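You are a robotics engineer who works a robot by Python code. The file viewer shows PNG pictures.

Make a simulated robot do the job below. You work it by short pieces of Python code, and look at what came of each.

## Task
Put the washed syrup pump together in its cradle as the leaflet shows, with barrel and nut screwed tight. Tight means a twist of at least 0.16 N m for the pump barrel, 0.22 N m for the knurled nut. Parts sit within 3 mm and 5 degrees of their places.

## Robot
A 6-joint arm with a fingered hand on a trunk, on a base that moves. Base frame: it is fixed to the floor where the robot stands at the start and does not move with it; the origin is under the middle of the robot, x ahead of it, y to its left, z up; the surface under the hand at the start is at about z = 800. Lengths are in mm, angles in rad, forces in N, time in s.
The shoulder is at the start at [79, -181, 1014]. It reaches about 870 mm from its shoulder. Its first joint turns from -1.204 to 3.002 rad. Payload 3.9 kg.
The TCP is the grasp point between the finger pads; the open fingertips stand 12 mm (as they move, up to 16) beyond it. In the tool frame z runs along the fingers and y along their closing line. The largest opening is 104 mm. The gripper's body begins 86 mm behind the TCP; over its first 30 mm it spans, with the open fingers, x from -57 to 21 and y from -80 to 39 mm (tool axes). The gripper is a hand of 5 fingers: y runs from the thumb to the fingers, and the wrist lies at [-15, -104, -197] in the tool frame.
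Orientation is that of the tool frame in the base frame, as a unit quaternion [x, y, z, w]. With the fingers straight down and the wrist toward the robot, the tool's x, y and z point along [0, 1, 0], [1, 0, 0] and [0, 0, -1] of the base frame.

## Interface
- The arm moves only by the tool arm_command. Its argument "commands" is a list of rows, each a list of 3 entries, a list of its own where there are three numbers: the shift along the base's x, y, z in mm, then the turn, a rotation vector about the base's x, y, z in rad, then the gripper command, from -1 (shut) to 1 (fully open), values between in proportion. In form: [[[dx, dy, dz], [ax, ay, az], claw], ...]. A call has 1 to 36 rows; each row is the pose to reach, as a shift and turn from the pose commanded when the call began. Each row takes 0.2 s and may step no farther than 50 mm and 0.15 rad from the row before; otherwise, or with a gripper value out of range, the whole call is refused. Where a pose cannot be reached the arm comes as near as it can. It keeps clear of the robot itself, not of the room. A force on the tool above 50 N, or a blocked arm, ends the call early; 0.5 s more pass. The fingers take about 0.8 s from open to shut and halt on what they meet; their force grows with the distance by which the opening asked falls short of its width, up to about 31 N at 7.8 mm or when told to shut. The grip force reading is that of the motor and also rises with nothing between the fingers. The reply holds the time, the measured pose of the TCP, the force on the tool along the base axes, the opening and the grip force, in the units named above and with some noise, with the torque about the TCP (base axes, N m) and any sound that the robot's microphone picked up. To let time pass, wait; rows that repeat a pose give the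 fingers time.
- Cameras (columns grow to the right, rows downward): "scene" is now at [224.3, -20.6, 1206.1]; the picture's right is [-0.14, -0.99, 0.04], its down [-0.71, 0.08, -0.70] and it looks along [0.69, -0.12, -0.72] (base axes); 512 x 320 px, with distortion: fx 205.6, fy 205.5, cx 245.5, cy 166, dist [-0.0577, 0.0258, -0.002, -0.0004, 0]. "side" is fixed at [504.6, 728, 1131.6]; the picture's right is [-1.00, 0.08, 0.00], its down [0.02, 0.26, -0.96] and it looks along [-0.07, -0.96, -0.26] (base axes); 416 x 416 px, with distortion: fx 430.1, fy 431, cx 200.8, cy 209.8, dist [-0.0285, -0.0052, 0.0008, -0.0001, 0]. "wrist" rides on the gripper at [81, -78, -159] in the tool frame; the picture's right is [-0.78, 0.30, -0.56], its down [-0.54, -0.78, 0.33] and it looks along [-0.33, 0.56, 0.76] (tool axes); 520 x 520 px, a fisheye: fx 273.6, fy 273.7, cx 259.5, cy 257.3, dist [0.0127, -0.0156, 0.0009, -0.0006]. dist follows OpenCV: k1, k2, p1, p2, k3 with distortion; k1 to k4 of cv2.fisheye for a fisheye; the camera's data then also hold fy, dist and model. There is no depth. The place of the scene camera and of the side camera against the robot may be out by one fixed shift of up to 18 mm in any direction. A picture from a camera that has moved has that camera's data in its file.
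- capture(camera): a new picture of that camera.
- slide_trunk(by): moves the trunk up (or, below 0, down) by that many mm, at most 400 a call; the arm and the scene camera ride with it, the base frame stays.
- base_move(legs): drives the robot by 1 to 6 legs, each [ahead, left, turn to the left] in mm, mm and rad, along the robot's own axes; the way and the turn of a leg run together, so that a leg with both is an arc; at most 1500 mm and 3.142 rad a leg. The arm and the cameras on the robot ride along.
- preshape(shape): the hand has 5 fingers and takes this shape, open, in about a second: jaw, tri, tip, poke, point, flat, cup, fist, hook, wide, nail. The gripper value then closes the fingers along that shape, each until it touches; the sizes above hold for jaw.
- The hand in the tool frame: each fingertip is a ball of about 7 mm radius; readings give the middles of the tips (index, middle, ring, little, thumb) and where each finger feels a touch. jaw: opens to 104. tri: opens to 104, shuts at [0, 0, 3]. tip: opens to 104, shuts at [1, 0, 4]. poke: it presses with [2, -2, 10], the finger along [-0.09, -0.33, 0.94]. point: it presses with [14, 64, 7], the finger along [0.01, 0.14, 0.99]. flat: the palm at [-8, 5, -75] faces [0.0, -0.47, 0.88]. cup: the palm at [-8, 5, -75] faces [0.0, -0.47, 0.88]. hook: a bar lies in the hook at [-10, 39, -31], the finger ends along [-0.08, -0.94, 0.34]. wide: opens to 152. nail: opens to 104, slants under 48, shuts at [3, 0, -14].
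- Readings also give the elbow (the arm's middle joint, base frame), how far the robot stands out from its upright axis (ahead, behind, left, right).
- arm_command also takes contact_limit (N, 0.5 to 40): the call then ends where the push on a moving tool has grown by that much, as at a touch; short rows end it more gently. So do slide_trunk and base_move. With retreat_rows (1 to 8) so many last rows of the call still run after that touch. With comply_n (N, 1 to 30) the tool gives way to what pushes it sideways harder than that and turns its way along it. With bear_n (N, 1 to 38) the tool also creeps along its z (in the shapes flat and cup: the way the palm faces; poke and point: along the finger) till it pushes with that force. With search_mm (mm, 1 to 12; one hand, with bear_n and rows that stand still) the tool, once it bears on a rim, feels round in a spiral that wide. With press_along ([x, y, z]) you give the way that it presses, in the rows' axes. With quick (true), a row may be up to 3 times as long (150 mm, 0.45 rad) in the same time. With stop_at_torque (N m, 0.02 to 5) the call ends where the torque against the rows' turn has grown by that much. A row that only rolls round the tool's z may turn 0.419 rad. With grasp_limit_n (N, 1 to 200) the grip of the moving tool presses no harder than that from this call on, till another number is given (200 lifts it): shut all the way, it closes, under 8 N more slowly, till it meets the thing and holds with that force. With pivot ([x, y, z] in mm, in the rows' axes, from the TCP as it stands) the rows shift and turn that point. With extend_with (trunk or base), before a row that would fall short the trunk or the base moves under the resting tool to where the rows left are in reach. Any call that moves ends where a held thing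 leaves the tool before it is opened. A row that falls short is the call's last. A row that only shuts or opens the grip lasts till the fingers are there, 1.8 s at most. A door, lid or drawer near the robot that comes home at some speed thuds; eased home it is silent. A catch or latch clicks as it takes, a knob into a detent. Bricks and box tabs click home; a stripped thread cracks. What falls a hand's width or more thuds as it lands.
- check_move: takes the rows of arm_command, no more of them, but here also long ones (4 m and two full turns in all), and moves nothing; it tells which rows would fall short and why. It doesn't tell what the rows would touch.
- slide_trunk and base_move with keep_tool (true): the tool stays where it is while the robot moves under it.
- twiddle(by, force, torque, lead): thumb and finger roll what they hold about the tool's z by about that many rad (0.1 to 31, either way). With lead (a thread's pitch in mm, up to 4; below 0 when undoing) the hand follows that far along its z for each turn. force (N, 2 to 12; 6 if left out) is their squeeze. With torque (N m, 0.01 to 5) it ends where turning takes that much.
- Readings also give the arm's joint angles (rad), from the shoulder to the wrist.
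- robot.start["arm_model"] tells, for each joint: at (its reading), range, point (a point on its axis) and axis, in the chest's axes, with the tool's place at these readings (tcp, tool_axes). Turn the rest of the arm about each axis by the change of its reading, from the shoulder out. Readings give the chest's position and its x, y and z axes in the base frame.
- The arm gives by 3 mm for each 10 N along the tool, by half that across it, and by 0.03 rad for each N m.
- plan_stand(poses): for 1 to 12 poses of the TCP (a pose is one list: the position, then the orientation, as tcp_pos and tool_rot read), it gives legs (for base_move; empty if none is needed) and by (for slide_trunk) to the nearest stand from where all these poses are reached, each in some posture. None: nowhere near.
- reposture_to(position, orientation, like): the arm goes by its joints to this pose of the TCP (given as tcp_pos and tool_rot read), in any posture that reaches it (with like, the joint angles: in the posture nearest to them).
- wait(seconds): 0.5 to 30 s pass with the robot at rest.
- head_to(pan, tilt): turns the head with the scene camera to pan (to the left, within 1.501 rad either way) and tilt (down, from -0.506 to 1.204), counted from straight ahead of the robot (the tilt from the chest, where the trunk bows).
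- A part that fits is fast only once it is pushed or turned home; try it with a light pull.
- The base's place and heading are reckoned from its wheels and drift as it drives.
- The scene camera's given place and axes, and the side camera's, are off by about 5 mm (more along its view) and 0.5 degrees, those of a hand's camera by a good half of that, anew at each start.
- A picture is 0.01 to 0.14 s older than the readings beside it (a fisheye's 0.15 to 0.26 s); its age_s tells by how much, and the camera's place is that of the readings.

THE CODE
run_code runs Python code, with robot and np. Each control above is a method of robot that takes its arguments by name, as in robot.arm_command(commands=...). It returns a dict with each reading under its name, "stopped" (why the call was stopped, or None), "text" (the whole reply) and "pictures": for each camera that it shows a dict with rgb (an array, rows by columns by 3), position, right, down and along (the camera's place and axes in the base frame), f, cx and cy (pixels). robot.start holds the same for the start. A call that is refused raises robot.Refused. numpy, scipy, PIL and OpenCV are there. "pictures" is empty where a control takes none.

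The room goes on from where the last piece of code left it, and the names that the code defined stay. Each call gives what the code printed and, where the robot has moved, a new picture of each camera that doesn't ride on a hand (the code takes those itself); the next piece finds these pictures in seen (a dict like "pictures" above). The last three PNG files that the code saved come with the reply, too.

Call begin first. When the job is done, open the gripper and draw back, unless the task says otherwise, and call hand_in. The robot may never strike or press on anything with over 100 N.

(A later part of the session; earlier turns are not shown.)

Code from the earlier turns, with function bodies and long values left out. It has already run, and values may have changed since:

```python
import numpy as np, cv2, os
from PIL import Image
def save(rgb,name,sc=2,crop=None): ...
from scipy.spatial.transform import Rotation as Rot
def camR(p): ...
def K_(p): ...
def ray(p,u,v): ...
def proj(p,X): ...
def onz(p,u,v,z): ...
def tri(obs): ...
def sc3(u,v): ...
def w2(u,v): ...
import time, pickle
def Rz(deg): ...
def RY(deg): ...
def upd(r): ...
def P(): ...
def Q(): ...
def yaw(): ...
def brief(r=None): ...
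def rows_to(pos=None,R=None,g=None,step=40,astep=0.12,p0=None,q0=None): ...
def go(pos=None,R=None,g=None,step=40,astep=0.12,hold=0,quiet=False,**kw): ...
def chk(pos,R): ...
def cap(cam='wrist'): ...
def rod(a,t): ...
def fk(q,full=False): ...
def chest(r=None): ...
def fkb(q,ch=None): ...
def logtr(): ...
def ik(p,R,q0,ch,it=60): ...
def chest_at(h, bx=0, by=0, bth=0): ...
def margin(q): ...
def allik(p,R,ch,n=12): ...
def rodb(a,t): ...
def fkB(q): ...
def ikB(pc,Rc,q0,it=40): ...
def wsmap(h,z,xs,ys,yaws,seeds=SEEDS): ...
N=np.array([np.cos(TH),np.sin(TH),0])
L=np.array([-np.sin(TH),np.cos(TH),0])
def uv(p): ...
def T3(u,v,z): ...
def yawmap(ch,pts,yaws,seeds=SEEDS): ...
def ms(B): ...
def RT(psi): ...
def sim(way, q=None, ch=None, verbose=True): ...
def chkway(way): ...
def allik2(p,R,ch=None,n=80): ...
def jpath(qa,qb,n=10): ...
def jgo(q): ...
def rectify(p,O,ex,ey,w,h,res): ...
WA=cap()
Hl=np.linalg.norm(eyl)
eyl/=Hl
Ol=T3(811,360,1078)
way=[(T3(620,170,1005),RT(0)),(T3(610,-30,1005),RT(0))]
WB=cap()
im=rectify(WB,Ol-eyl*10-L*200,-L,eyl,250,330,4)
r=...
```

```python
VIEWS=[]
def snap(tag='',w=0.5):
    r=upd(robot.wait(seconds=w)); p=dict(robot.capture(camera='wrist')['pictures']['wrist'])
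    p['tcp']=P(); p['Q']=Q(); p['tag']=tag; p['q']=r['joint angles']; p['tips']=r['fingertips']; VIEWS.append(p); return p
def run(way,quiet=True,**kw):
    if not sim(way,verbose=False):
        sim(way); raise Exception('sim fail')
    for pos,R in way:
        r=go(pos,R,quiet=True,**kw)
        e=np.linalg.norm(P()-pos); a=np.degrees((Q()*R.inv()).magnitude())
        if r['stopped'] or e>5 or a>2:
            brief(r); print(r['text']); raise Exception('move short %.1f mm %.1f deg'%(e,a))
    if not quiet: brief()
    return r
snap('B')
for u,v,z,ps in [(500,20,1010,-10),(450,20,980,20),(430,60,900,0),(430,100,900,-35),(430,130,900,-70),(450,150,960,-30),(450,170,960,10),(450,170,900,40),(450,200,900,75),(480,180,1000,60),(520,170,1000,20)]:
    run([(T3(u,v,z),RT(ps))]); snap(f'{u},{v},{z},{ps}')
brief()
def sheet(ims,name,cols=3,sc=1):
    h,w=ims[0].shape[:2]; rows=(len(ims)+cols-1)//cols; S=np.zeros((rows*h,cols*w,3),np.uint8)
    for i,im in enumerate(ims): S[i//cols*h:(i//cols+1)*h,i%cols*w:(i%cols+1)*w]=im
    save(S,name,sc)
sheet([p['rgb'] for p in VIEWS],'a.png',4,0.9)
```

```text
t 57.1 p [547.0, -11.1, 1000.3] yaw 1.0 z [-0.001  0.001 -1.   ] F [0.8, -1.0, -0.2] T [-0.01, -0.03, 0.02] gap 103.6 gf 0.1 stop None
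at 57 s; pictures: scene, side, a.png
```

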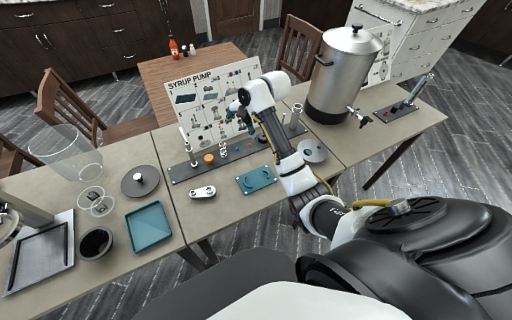

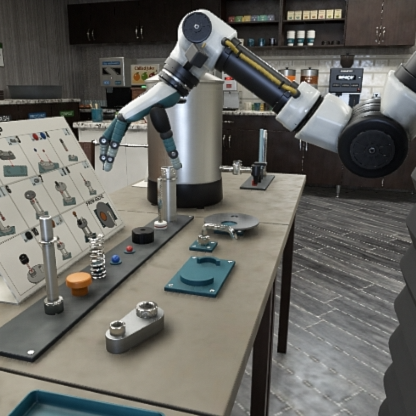

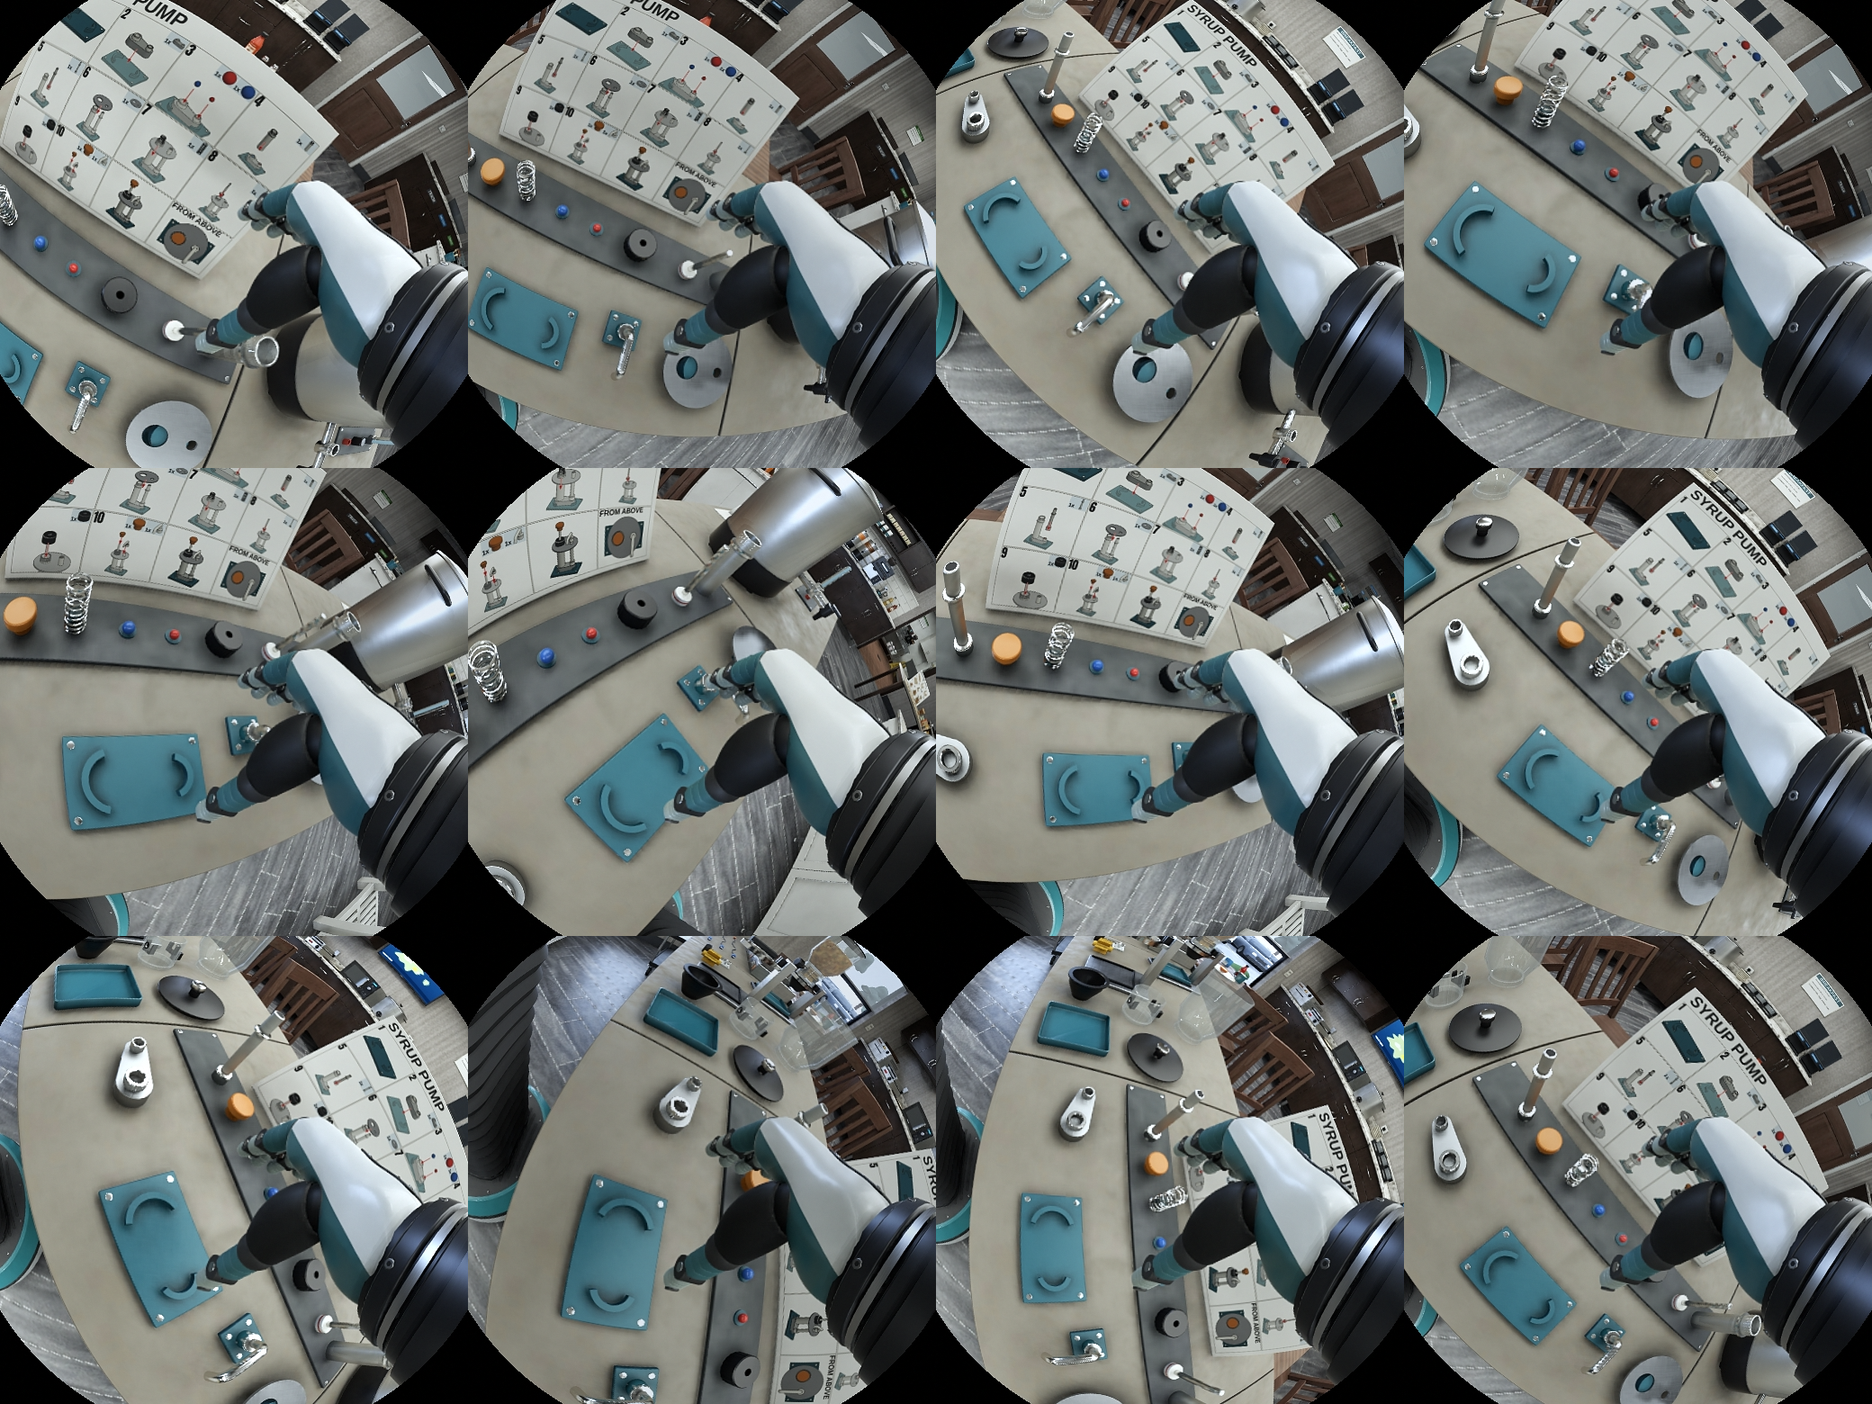

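```python
from scipy.optimize import least_squares
HM=np.zeros((520,520),np.uint8)
cv2.fillPoly(HM,[(np.array([(520,470),(555,425),(660,390),(725,390),(825,475),(940,580),(1000,570),(1040,580),(1040,1040),(850,1010),(785,830),(715,745),(700,700),(590,750),(520,785),(440,800),(420,760),(465,695),(535,655),(565,605),(640,548),(600,540),(525,505)])/2).astype(np.int32)],255)
yy,xx=np.mgrid[:520,:520]; HM[np.hypot(xx-259.5,yy-257.3)>288]=255
CAL=np.zeros(6)
def cal(p,x=None):
    x=CAL if x is None else x
    Rc=camR(p); U,_,Vt=np.linalg.svd(Rc); Rc=U@Vt
    R2=Rc@Rot.from_rotvec(x[3:6]).as_matrix()
    o=dict(p); o['position']=np.array(p['position'])+Rc@x[:3]; o['right'],o['down'],o['along']=R2.T; return o
def patch(p,X,ex,ey,half,res=2.5):
    n=int(half*res); t=np.arange(-n,n+1)/res
    G=X+t[None,:,None]*ex+t[:,None,None]*ey
    m=proj(p,G.reshape(-1,3)).reshape(2*n+1,2*n+1,2).astype(np.float32)
    bad=cv2.remap(HM,m[...,0],m[...,1],cv2.INTER_NEAREST,borderValue=255)
    return cv2.remap(np.asarray(p['rgb']).astype(np.float32),m[...,0],m[...,1],cv2.INTER_CUBIC),bad
def track(X,ex,ey,views,half=11,srch=6,res=2.5,thr=0.85):
    nrm=np.cross(ex,ey); cand=[]
    for i,p in enumerate(views):
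        pc=cal(p); im,bad=patch(pc,X,ex,ey,half+srch,res); k=int(srch*res)
        d=pc['position']-X; D=np.linalg.norm(d)
        if bad[k//2:-k//2,k//2:-k//2].any(): continue
        cand.append((abs(d@nrm)/D/D,i,pc,cv2.GaussianBlur(im,(0,0),1.5)))
    if len(cand)<3: return []
    cand.sort(key=lambda c:-c[0]); k=int(srch*res); ref=cand[len(cand)//4][3][k:-k,k:-k]; obs=[]
    for _,i,pc,im in cand:
        c=cv2.matchTemplate(im,ref,cv2.TM_CCOEFF_NORMED); y,x=np.unravel_index(c.argmax(),c.shape)
        if c.max()<thr or min(x,y)<1 or max(x,y)>c.shape[0]-2: continue
        dx=(c[y,x-1]-c[y,x+1])/2/(c[y,x-1]+c[y,x+1]-2*c[y,x]); dy=(c[y-1,x]-c[y+1,x])/2/(c[y-1,x]+c[y+1,x]-2*c[y,x])
        obs.append((i,*proj(pc,X+ex*(x+dx-k)/res+ey*(y+dy-k)/res)[0]))
    return obs if len(obs)>=3 else []
# top view mosaics to find rough coordinates
def top(p,u0,u1,v0,v1,z,res=3,grid=10):
    im=rectify(cal(p),T3(u1,v1,z),-L,-N,v1-v0,u1-u0,res).copy()
    if grid:
        for u in range(int(np.ceil(u0/grid)*grid),int(u1),grid):
            y=int((u1-u)*res); cv2.line(im,(0,y),(6,y),(255,255,0),1)
            if u%(2*grid)==0: cv2.putText(im,str(u),(8,y+4),0,0.38,(255,255,0),1)
        for v in range(int(np.ceil(v0/grid)*grid),int(v1),grid):
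            x=int((v1-v)*res); cv2.line(im,(x,0),(x,6),(255,255,0),1)
            if v%(2*grid)==0: cv2.putText(im,str(v),(x-11,18),0,0.38,(255,255,0),1)
    return im
sheet([top(VIEWS[i],340,640,-20,300,808,2) for i in (2,3,4,9)],'a.png',2)
```

```text
at 57 s; pictures: a.png
```

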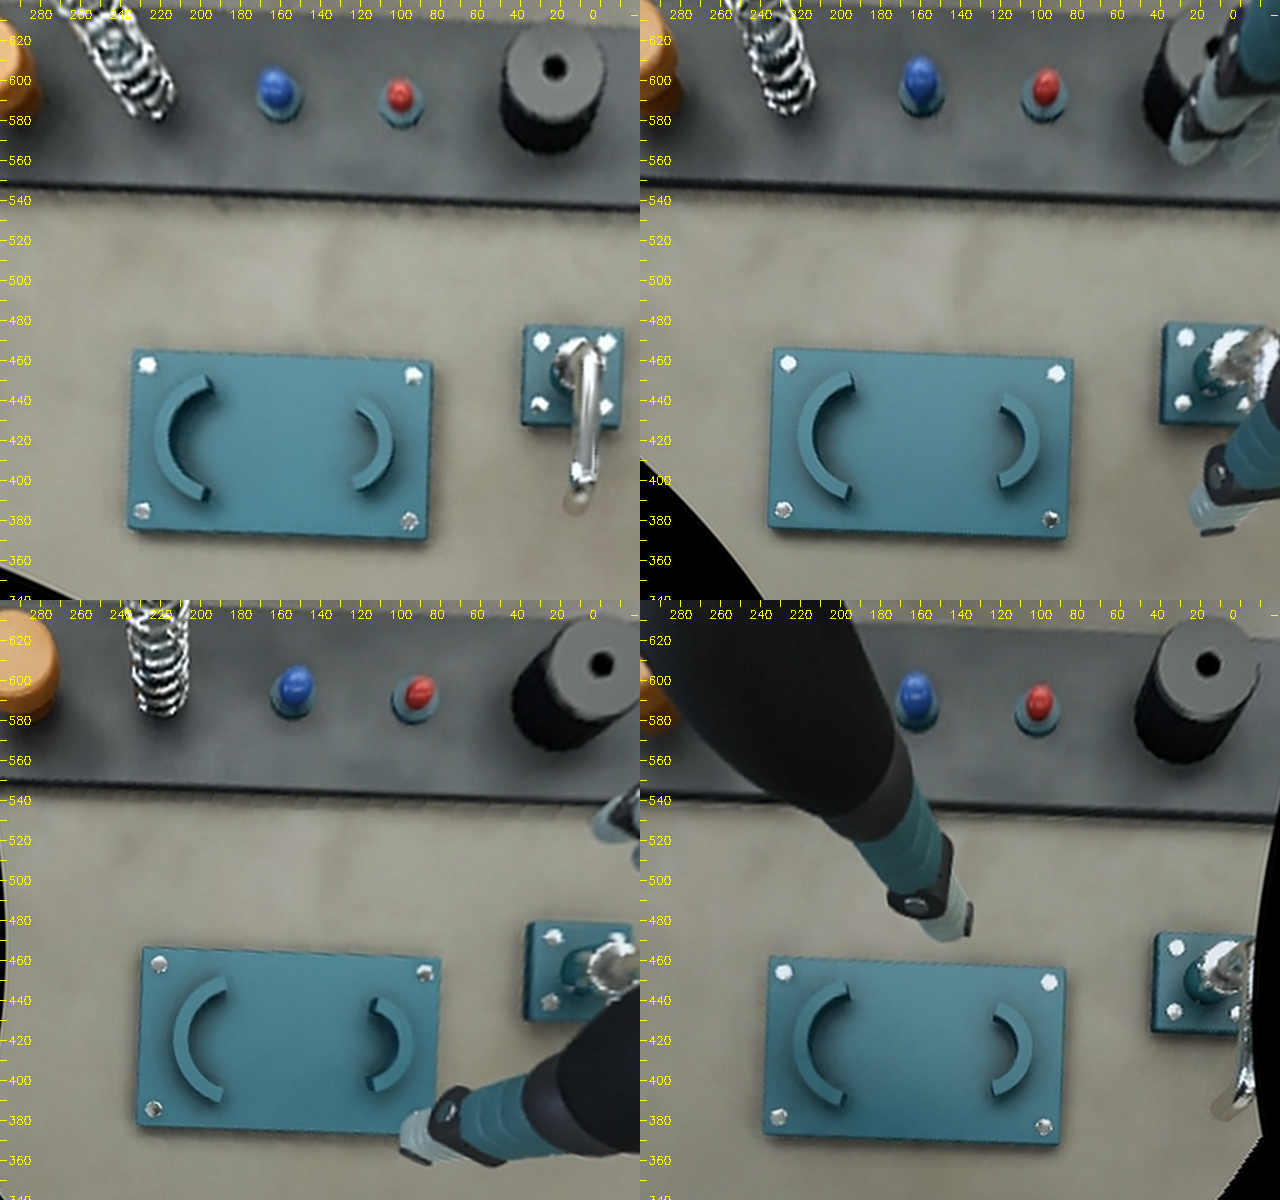

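```python
FE=[]  # (name,X,ex,ey,half)
for n,(u,v) in dict(c1=(458,226),c2=(453,92),c3=(380,94),c4=(385,228)).items(): FE.append([n,T3(u,v,807),-L,-N,11])
# leaflet features
g=cv2.cvtColor(rectify(VIEWS[1],Ol,-L,eyl,420,310,2),cv2.COLOR_RGB2GRAY)
cs=cv2.goodFeaturesToTrack(cv2.GaussianBlur(g,(0,0),2),60,0.05,40,blockSize=15)[:,0]/2
for a,b in cs:
    if 35<a<400 and 10<b<290: FE.append(['l',Ol-L*a+eyl*b,-L,eyl,14])
def ballobs(X,views,col):
    obs=[]
    for i,p in enumerate(views):
        u,v=proj(cal(p),X)[0]; u,v=int(round(u)),int(round(v))
        if not(16<u<503 and 16<v<503) or HM[v-9:v+10,u-9:u+10].any(): continue
        im=p['rgb'][v-16:v+17,u-16:u+17].astype(float)
        sc=(im[...,2]-im[...,1]) if col=='b' else (im[...,0]-im[...,1])
        sc=cv2.resize(sc,None,fx=4,fy=4,interpolation=cv2.INTER_CUBIC); m=(sc>(25 if col=='b' else 30)).astype(np.uint8)
        cn,_=cv2.findContours(m,0,1)
        if not cn: continue
        h=cv2.convexHull(max(cn,key=cv2.contourArea)); M=cv2.moments(h)
        obs.append((i,u-16+(M['m10']/M['m00']+.5)/4-.5,v-16+(M['m01']/M['m00']+.5)/4-.5))
    return obs
BL=[T3(588,160,815),T3(586,98,813)]
def BA(views,OBS,X0,x0,perview=False):
    nv=len(views)
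    byv=[[(j,u,v) for j,o in enumerate(OBS) for (k,u,v) in o if k==i] for i in range(nv)]
    def res(x):
        X=x[6:6+3*len(X0)].reshape(-1,3); out=[]
        for i,b in enumerate(byv):
            if not b: continue
            b=np.array(b); pc=cal(views[i],x[:6])
            if perview: pc=cal(pc,x[6+3*len(X0):].reshape(-1,6)[i])
            out.append((proj(pc,X[b[:,0].astype(int)])-b[:,1:]).ravel())
        out.append(x[:3]/3*0.3); out.append(x[3:6]/0.005*0.3)
        if perview: out.append((x[6+3*len(X0):].reshape(-1,6)/[1,1,1,.003,.003,.003]).ravel()*0.25)
        return np.concatenate(out)
    x=np.r_[x0,np.ravel(X0),np.zeros(6*nv if perview else 0)]
    o=least_squares(res,x,loss='soft_l1',f_scale=0.4,x_scale='jac',max_nfev=30)
    rr=res(o.x); k=0; rv=[]
    for b in byv:
        e=rr[k:k+2*len(b)].reshape(-1,2); k+=2*len(b); rv.append((len(b),np.round(np.median(e,0),2).tolist(),round(float(np.median(np.linalg.norm(e,axis=1))),2)) if len(b) else None)
    return o.x[:6],o.x[6:6+3*len(X0)].reshape(-1,3),rv,o.x[6+3*len(X0):].reshape(-1,6)
t=time.time()
for it in range(3):
    OBS=[];X0=[];keep=[]
    for f in FE:
        o=track(f[1],f[2],f[3],VIEWS,half=f[4],srch=9 if it==0 else 5,thr=0.8)
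        if o: OBS.append(o);X0.append(f[1]);keep.append(f)
    for X,c in zip(BL,'br'): OBS.append(ballobs(X,VIEWS,c)); X0.append(X)
    CAL,X,rv,_=BA(VIEWS,OBS,X0,CAL)
    for f,x in zip(keep,X): f[1]=x
    BL=[X[-2],X[-1]]
    print(CAL[:3],np.degrees(CAL[3:]),len(keep),time.time()-t)
for a in rv: print(a)
def uvz(x): return np.r_[uv(x),x[2]]
for x in list(X[:4])+BL: print(uvz(x))
```

```text
[-0.811  3.354 -1.424] [-0.278  0.067  0.031] 57 15.111837387084961
[-0.775  3.191 -1.555] [-0.296  0.061  0.015] 57 26.002986431121826
[-0.761  3.177 -1.58 ] [-0.295  0.062  0.015] 57 36.604790449142456
(50, [-0.14, 0.12], 0.23)
(52, [0.55, -0.1], 0.57)
(53, [0.01, -0.63], 0.64)
(45, [-0.03, 0.62], 0.66)
(27, [-0.51, -0.22], 0.55)
(14, [0.81, -0.12], 0.88)
(45, [-0.35, 0.15], 0.45)
(44, [0.53, -0.21], 0.56)
(31, [-0.47, 0.1], 0.49)
(11, [0.86, -0.14], 0.88)
(10, [0.19, 0.5], 0.53)
(28, [-0.09, 0.33], 0.35)
[450.859 222.137 808.798]
[448.517  96.931 807.671]
[373.785  92.765 805.092]
[384.319 224.068 809.264]
[585.071 156.555 817.072]
[582.77   96.106 815.515]
at 57 s; pictures: none, as the robot has not moved
```

```python
C2,X2,rv,PV=BA(VIEWS,OBS,list(X),CAL,perview=True)
print(C2[:3],np.degrees(C2[3:]))
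for p,a,b in zip(VIEWS,rv,PV):
    Rc=camR(p); dp=Rc@b[:3]; dr=Rc@b[3:]
    print(p['tag'],a[2],uvz(dp),np.degrees(uvz(dr)))
for x in list(X2[:4])+list(X2[-2:]): print(uvz(x))
sheet([top(VIEWS[i],340,640,-20,300,808,2) for i in (2,3,4,9)],'a.png',2)
```

```text
[-0.871  2.689 -1.693] [-0.353  0.082  0.011]
B 0.04 [ 0.287  0.015 -0.282] [ 0.03   0.022 -0.054]
500,20,1010,-10 0.04 [ 0.431 -0.251  0.006] [ 0.009 -0.046 -0.069]
450,20,980,20 0.04 [0.428 1.148 0.449] [-0.017 -0.013 -0.04 ]
430,60,900,0 0.03 [ 0.869 -0.45  -0.88 ] [ 0.035  0.052 -0.041]
430,100,900,-35 0.03 [-0.378  0.981  0.439] [0.023 0.006 0.001]
430,130,900,-70 0.08 [-0.065 -0.367 -0.593] [-0.066 -0.108 -0.146]
450,150,960,-30 0.05 [-0.675  0.915  0.841] [0.009 0.107 0.025]
450,170,960,10 0.03 [-0.217 -0.776  0.663] [-0.025 -0.013  0.113]
450,170,900,40 0.03 [-0.316  0.194 -0.935] [-0.026  0.031  0.004]
450,200,900,75 0.09 [-0.258 -0.131  0.807] [ 0.051 -0.122  0.04 ]
480,180,1000,60 0.07 [ 0.061 -0.31   0.017] [-0.086 -0.015 -0.015]
520,170,1000,20 0.04 [-0.098 -0.73  -0.331] [0.011 0.015 0.065]
[450.74  222.001 809.701]
[448.445  96.048 805.7  ]
[373.826  93.448 808.258]
[384.567 223.772 809.796]
[585.143 156.546 817.448]
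[582.769  96.342 816.232]
at 57 s; pictures: a.png
```

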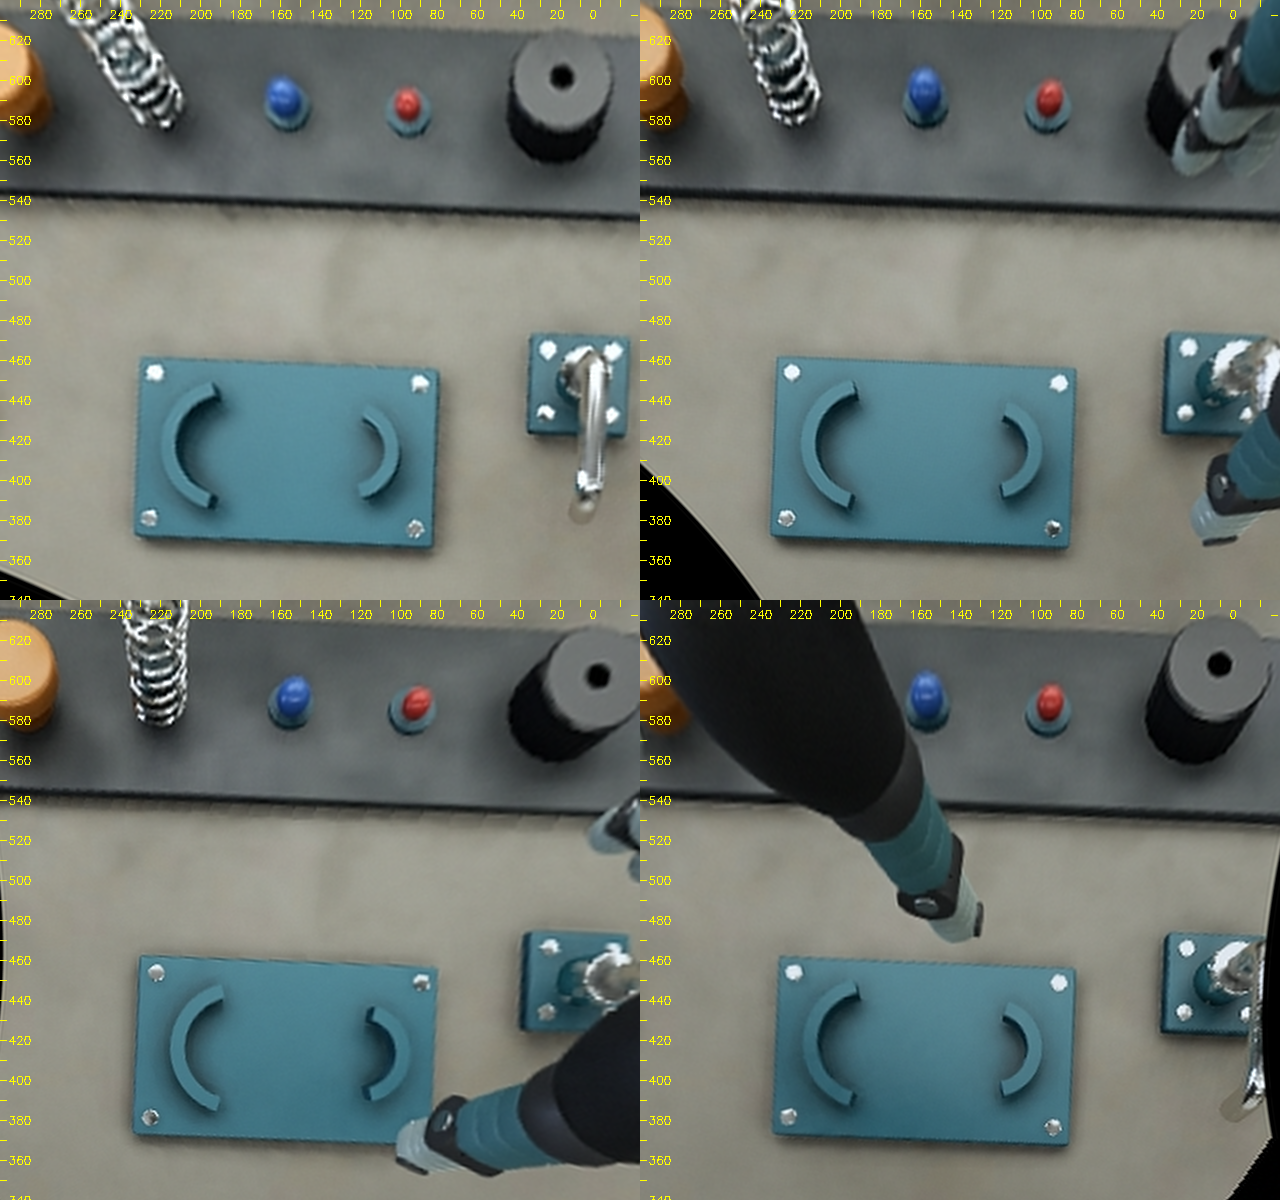

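```python
CAL=C2.copy()
for p,b in zip(VIEWS,PV): p['fix']=b
def cam(p):
    o=cal(p)
    return cal(o,p['fix']) if 'fix' in p else o
RES=2.5
def mklm(X,ex,ey,half,views,name=''):
    nrm=np.cross(ex,ey); c=[]
    for p in views:
        pc=cam(p); im,bad=patch(pc,X,ex,ey,half,RES); d=pc['position']-X; D=np.linalg.norm(d)
        if not bad.any(): c.append((abs(d@nrm)/D/D,im))
    if not c: return None
    c.sort(key=lambda a:-a[0]); ims=np.array([a[1] for a in c[:5]])
    return dict(name=name,X=X,ex=ex,ey=ey,half=half,ref=cv2.GaussianBlur(np.median(ims,0).astype(np.float32),(0,0),1.2))
LX=X2[4:-2]; c0=np.median(LX,0); good=np.abs((LX-c0)@np.cross(-L,eyl))<8
_,_,Vt=np.linalg.svd(LX[good]-LX[good].mean(0)); nl=Vt[2]; c0=LX[good].mean(0); print(np.round((LX-c0)@nl,1))
exl=np.cross(nl,[0,0,1]); exl/=np.linalg.norm(exl); exl*=np.sign(exl@-L); eyl2=np.cross(nl,exl); eyl2*=np.sign(-eyl2[2]); print(uvz(exl),uvz(eyl2),uvz(c0))
LM=[]
for x in LX:
    if abs((x-c0)@nl)<0.7: LM.append(mklm(x,exl,eyl2,14,VIEWS,'l'))
def sweep(X,half,zs,views):
    out=[]
    for z in zs:
        ims=[]
        for p in views:
            im,bad=patch(cam(p),np.r_[X[:2],z],-L,-N,half,RES)
            if not bad.any() and np.linalg.norm(p['position']-X)<420:
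                im=cv2.GaussianBlur(im,(0,0),2); im=im-im.mean((0,1)); ims.append(im/np.linalg.norm(im))
        out.append(np.mean(np.sum(np.array(ims)*np.mean(ims,0),axis=(1,2,3))))
    return zs[int(np.argmax(out))],max(out),len(ims)
zs=np.arange(796,816,0.5)
for n,(u,v) in dict(c1=(454,222),c2=(448,90),c3=(375,93),c4=(381,226),h1=(465,26),h2=(433,27),cm=(459,160)).items():
    print(n,sweep(T3(u,v,807),9,zs,VIEWS))
```

```text
[-0.1  0.  -0.1  0.2 -0.2  0.3  0.1 -0.1  0.2  0.   0.1 -0.1  0.3  0.2  0.1  0.2  0.1 -0.2 -0.  -0.1  0.1  0.   0.1  0.2 -0.   0.   0.2  0.1 -0.2
 -0.2 -0.  -0.1 -0.1  0.   0.  -0.   0.1  0.1 -0.1  0.   0.1  0.1 -0.2 -0.1 -0.   0.  -0.1 -0.   0.  -0.1 -0.3 -0.1 -0.1]
[ 0.013 -1.     0.   ] [-0.499 -0.007 -0.867] [754.633 138.623 958.171]
c1 (np.float64(808.0), np.float32(0.8202973), 11)
c2 (np.float64(806.5), np.float32(0.7261261), 10)
c3 (np.float64(809.5), np.float32(0.8236332), 8)
c4 (np.float64(809.5), np.float32(0.79599303), 10)
h1 (np.float64(809.0), np.float32(0.8229245), 10)
h2 (np.float64(809.5), np.float32(0.8632395), 8)
cm (np.float64(806.0), np.float32(0.9794138), 10)
at 57 s; pictures: none, as the robot has not moved
```

```python
n0=len(VIEWS)
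for u,v,z,ps in [(470,230,960,40),(450,270,900,30),(450,290,860,60),(450,330,900,85),(480,300,1000,50)]:
    run([(T3(u,v,z),RT(ps))]); snap(f'{u},{v},{z},{ps}')
brief()
sheet([p['rgb'] for p in VIEWS[n0:]],'a.png',3,1.2)
```

```text
t 65.7 p [551.3, 126.2, 999.5] yaw 30.9 z [ 0.007  0.001 -1.   ] F [-0.5, -0.3, -0.5] T [-0.02, -0.02, 0.0] gap 103.6 gf 0.0 stop None
at 66 s; pictures: scene, side, a.png
```

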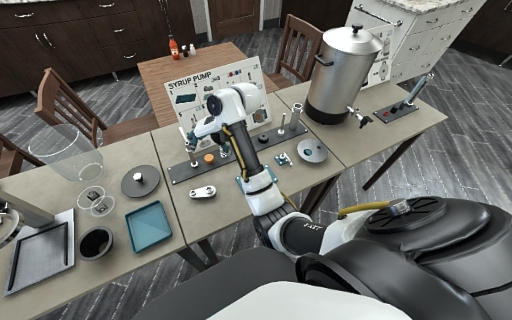

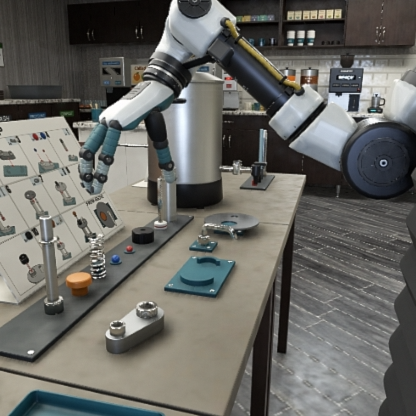

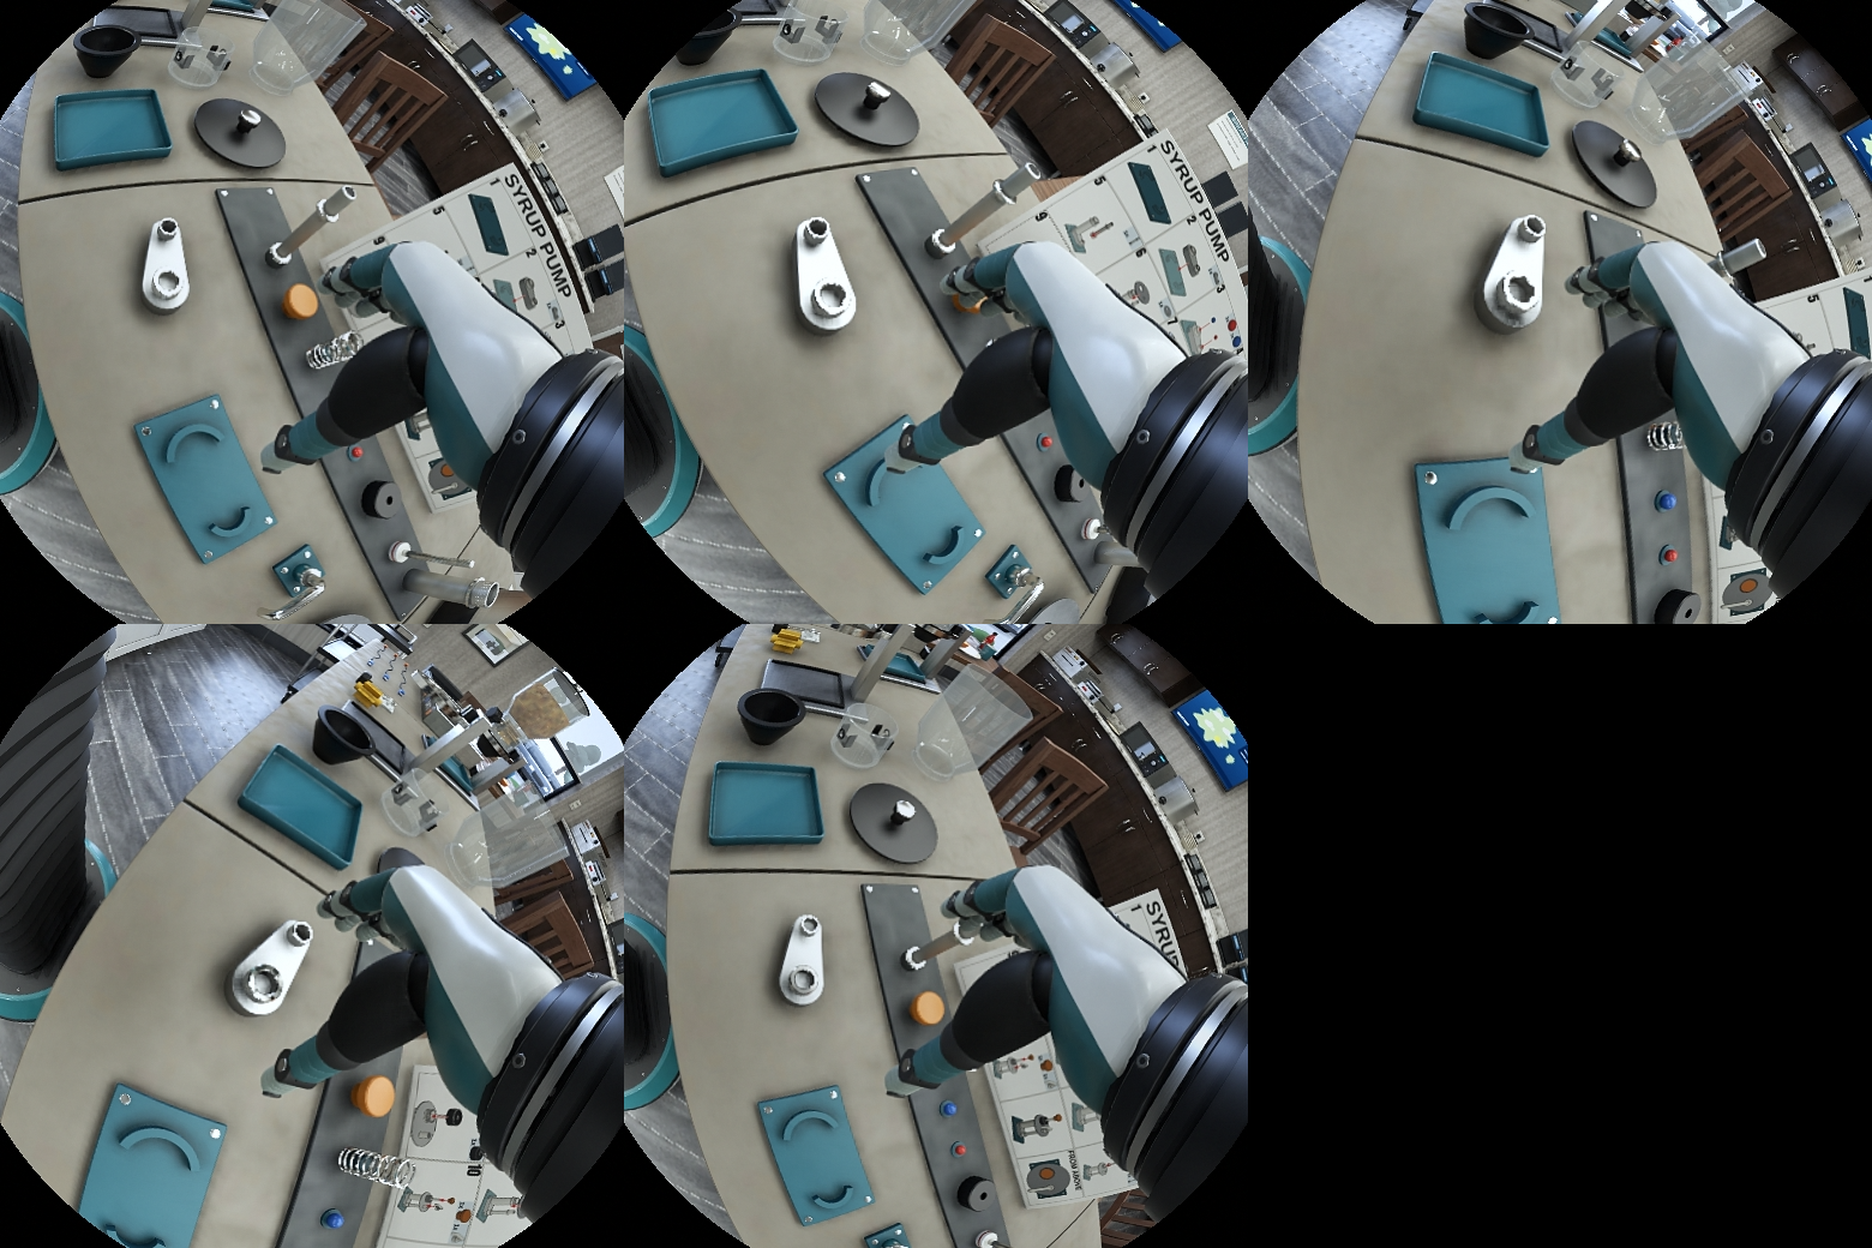

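```python
for n,(u,v) in dict(c1=(454,222),c2=(448.5,90),c3=(375.5,93.5),c4=(381,226),h1=(465,26),h2=(433,27)).items():
    LM.append(mklm(T3(u,v,808.5),-L,-N,7,VIEWS[:12],n))
LM=[l for l in LM if l]
def locate(p,verbose=False,srch=5,thr=0.85):
    p.pop('fix',None); fix=np.zeros(6)
    for it in range(2):
        pc=cal(cal(p),fix); Xs=[];us=[];ws=[]
        for l in LM:
            im,bad=patch(pc,l['X'],l['ex'],l['ey'],l['half']+srch,RES); k=int((l['half']+srch)*RES)-int(l['half']*RES)
            if bad[k:-k,k:-k].any(): continue
            d=pc['position']-l['X']
            if abs(d@np.cross(l['ex'],l['ey']))/np.linalg.norm(d)<0.35: continue
            c=cv2.matchTemplate(cv2.GaussianBlur(im,(0,0),1.2),l['ref'],cv2.TM_CCOEFF_NORMED); y,x=np.unravel_index(c.argmax(),c.shape)
            if c.max()<thr or min(x,y)<1 or max(x,y)>c.shape[0]-2: continue
            dx=(c[y,x-1]-c[y,x+1])/2/(c[y,x-1]+c[y,x+1]-2*c[y,x]); dy=(c[y-1,x]-c[y+1,x])/2/(c[y-1,x]+c[y+1,x]-2*c[y,x])
            Xs.append(l['X']); us.append(proj(pc,l['X']+l['ex']*(x+dx-k)/RES+l['ey']*(y+dy-k)/RES)[0]); ws.append(1/0.1 if l['name']=='l' else 1/0.3)
        if len(Xs)<2:
            print('few landmarks',len(Xs)); p['nlm']=len(Xs); p['dtcp']=np.zeros(3); return p
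        Xs=np.array(Xs);us=np.array(us);ws=np.array(ws); b=cal(p)
        f=lambda x: np.r_[((proj(cal(b,x),Xs)-us)*ws[:,None]).ravel(),x/[.8,.8,.8,.0015,.0015,.0015]]
        o=least_squares(f,fix,loss='soft_l1',x_scale=[1,1,1,.003,.003,.003]); fix=o.x
    p['fix']=fix; p['nlm']=len(Xs); pc=cam(p)
    dR=camR(pc)@camR(b).T
    p['dtcp']=pc['position']+dR@(p['tcp']-b['position'])-p['tcp']; p['dR']=Rot.from_matrix(dR)
    if verbose: print(p['tag'],'n',len(Xs),'res %.2f'%np.median(np.linalg.norm(proj(pc,Xs)-us,axis=1)),'dtcp uvz',uvz(p['dtcp']),'drot',np.degrees(uvz(p['dR'].as_rotvec())))
    return p
for p in VIEWS: locate(p,True)
def topc(p,u0,u1,v0,v1,z,res=3,grid=10,circ=()):
    im=rectify(cam(p),T3(u1,v1,z),-L,-N,v1-v0,u1-u0,res).copy()
    for (u,v,zz,rad) in circ:
        a=np.linspace(0,2*np.pi,48,endpoint=False); X=T3(u,v,zz)+rad*(np.outer(np.cos(a),N)+np.outer(np.sin(a),L)); o=cam(p)['position']
        X=o+(X-o)*(z-o[2])/(zz-o[2])
        for x in X: cv2.circle(im,(int((v1-x@L)*res*16-8),int((u1-x@N)*res*16-8)),14,(255,0,0),-1,cv2.LINE_AA,4)
    for u in range(int(np.ceil(u0/grid)*grid),int(u1),grid):
        y=int((u1-u)*res); cv2.line(im,(0,y),(6,y),(255,255,0),1); cv2.putText(im,str(u),(8,y+4),0,0.38,(255,255,0),1)
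    for v in range(int(np.ceil(v0/grid)*grid),int(v1),grid):
        x=int((v1-v)*res); cv2.line(im,(x,0),(x,6),(255,255,0),1); cv2.putText(im,str(v),(x-11,18),0,0.38,(255,255,0),1)
    return im
sheet([topc(VIEWS[i],400,510,300,440,822,4) for i in (7,11,12,13,14,15)],'a.png',3)
sheet([topc(VIEWS[i],365,470,75,240,816,4.5) for i in (3,4,9,12)],'b.png',2)
```

```text
B n 48 res 0.05 dtcp uvz [ 0.123  0.015 -0.385] drot [ 0.026  0.009 -0.055]
500,20,1010,-10 n 51 res 0.04 dtcp uvz [ 0.405 -0.355 -0.049] drot [ 0.018 -0.064 -0.061]
450,20,980,20 n 54 res 0.04 dtcp uvz [0.598 0.748 0.283] drot [-0.008 -0.041  0.009]
430,60,900,0 n 44 res 0.03 dtcp uvz [ 0.668 -0.433 -1.13 ] drot [ 0.039  0.032 -0.038]
430,100,900,-35 n 27 res 0.03 dtcp uvz [-0.35   1.159  0.31 ] drot [ 0.008 -0.006 -0.023]
430,130,900,-70 n 10 res 0.03 dtcp uvz [-0.299 -0.455  0.208] drot [ 0.036 -0.027 -0.105]
450,150,960,-30 n 46 res 0.04 dtcp uvz [-0.947  1.237  0.83 ] drot [-0.01   0.119 -0.02 ]
450,170,960,10 n 41 res 0.03 dtcp uvz [-0.025 -0.295  0.613] drot [-0.046 -0.025  0.048]
450,170,900,40 n 32 res 0.04 dtcp uvz [-0.257  0.254 -1.291] drot [-0.029 -0.017 -0.019]
450,200,900,75 n 12 res 0.07 dtcp uvz [0.103 0.035 1.269] drot [ 0.073 -0.085  0.057]
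480,180,1000,60 n 13 res 0.07 dtcp uvz [ 0.676 -0.77  -0.162] drot [-0.036  0.01  -0.036]
520,170,1000,20 n 28 res 0.05 dtcp uvz [-0.145 -0.284 -0.385] drot [-0.021  0.007  0.002]
470,230,960,40 n 16 res 0.04 dtcp uvz [0.243 0.464 0.594] drot [ 0.02  -0.073  0.006]
450,270,900,30 n 25 res 0.05 dtcp uvz [ 0.318  0.186 -0.763] drot [ 0.016  0.024 -0.061]
450,290,860,60 n 2 res 0.08 dtcp uvz [ 0.007 -0.028 -0.092] drot [-0.028  0.002  0.017]
450,330,900,85 n 5 res 0.04 dtcp uvz [ 0.319 -0.599 -0.11 ] drot [-0.007 -0.005 -0.018]
480,300,1000,50 n 13 res 0.06 dtcp uvz [ 0.934 -0.299  0.128] drot [ 0.006 -0.105 -0.034]
at 66 s; pictures: a.png, b.png
```

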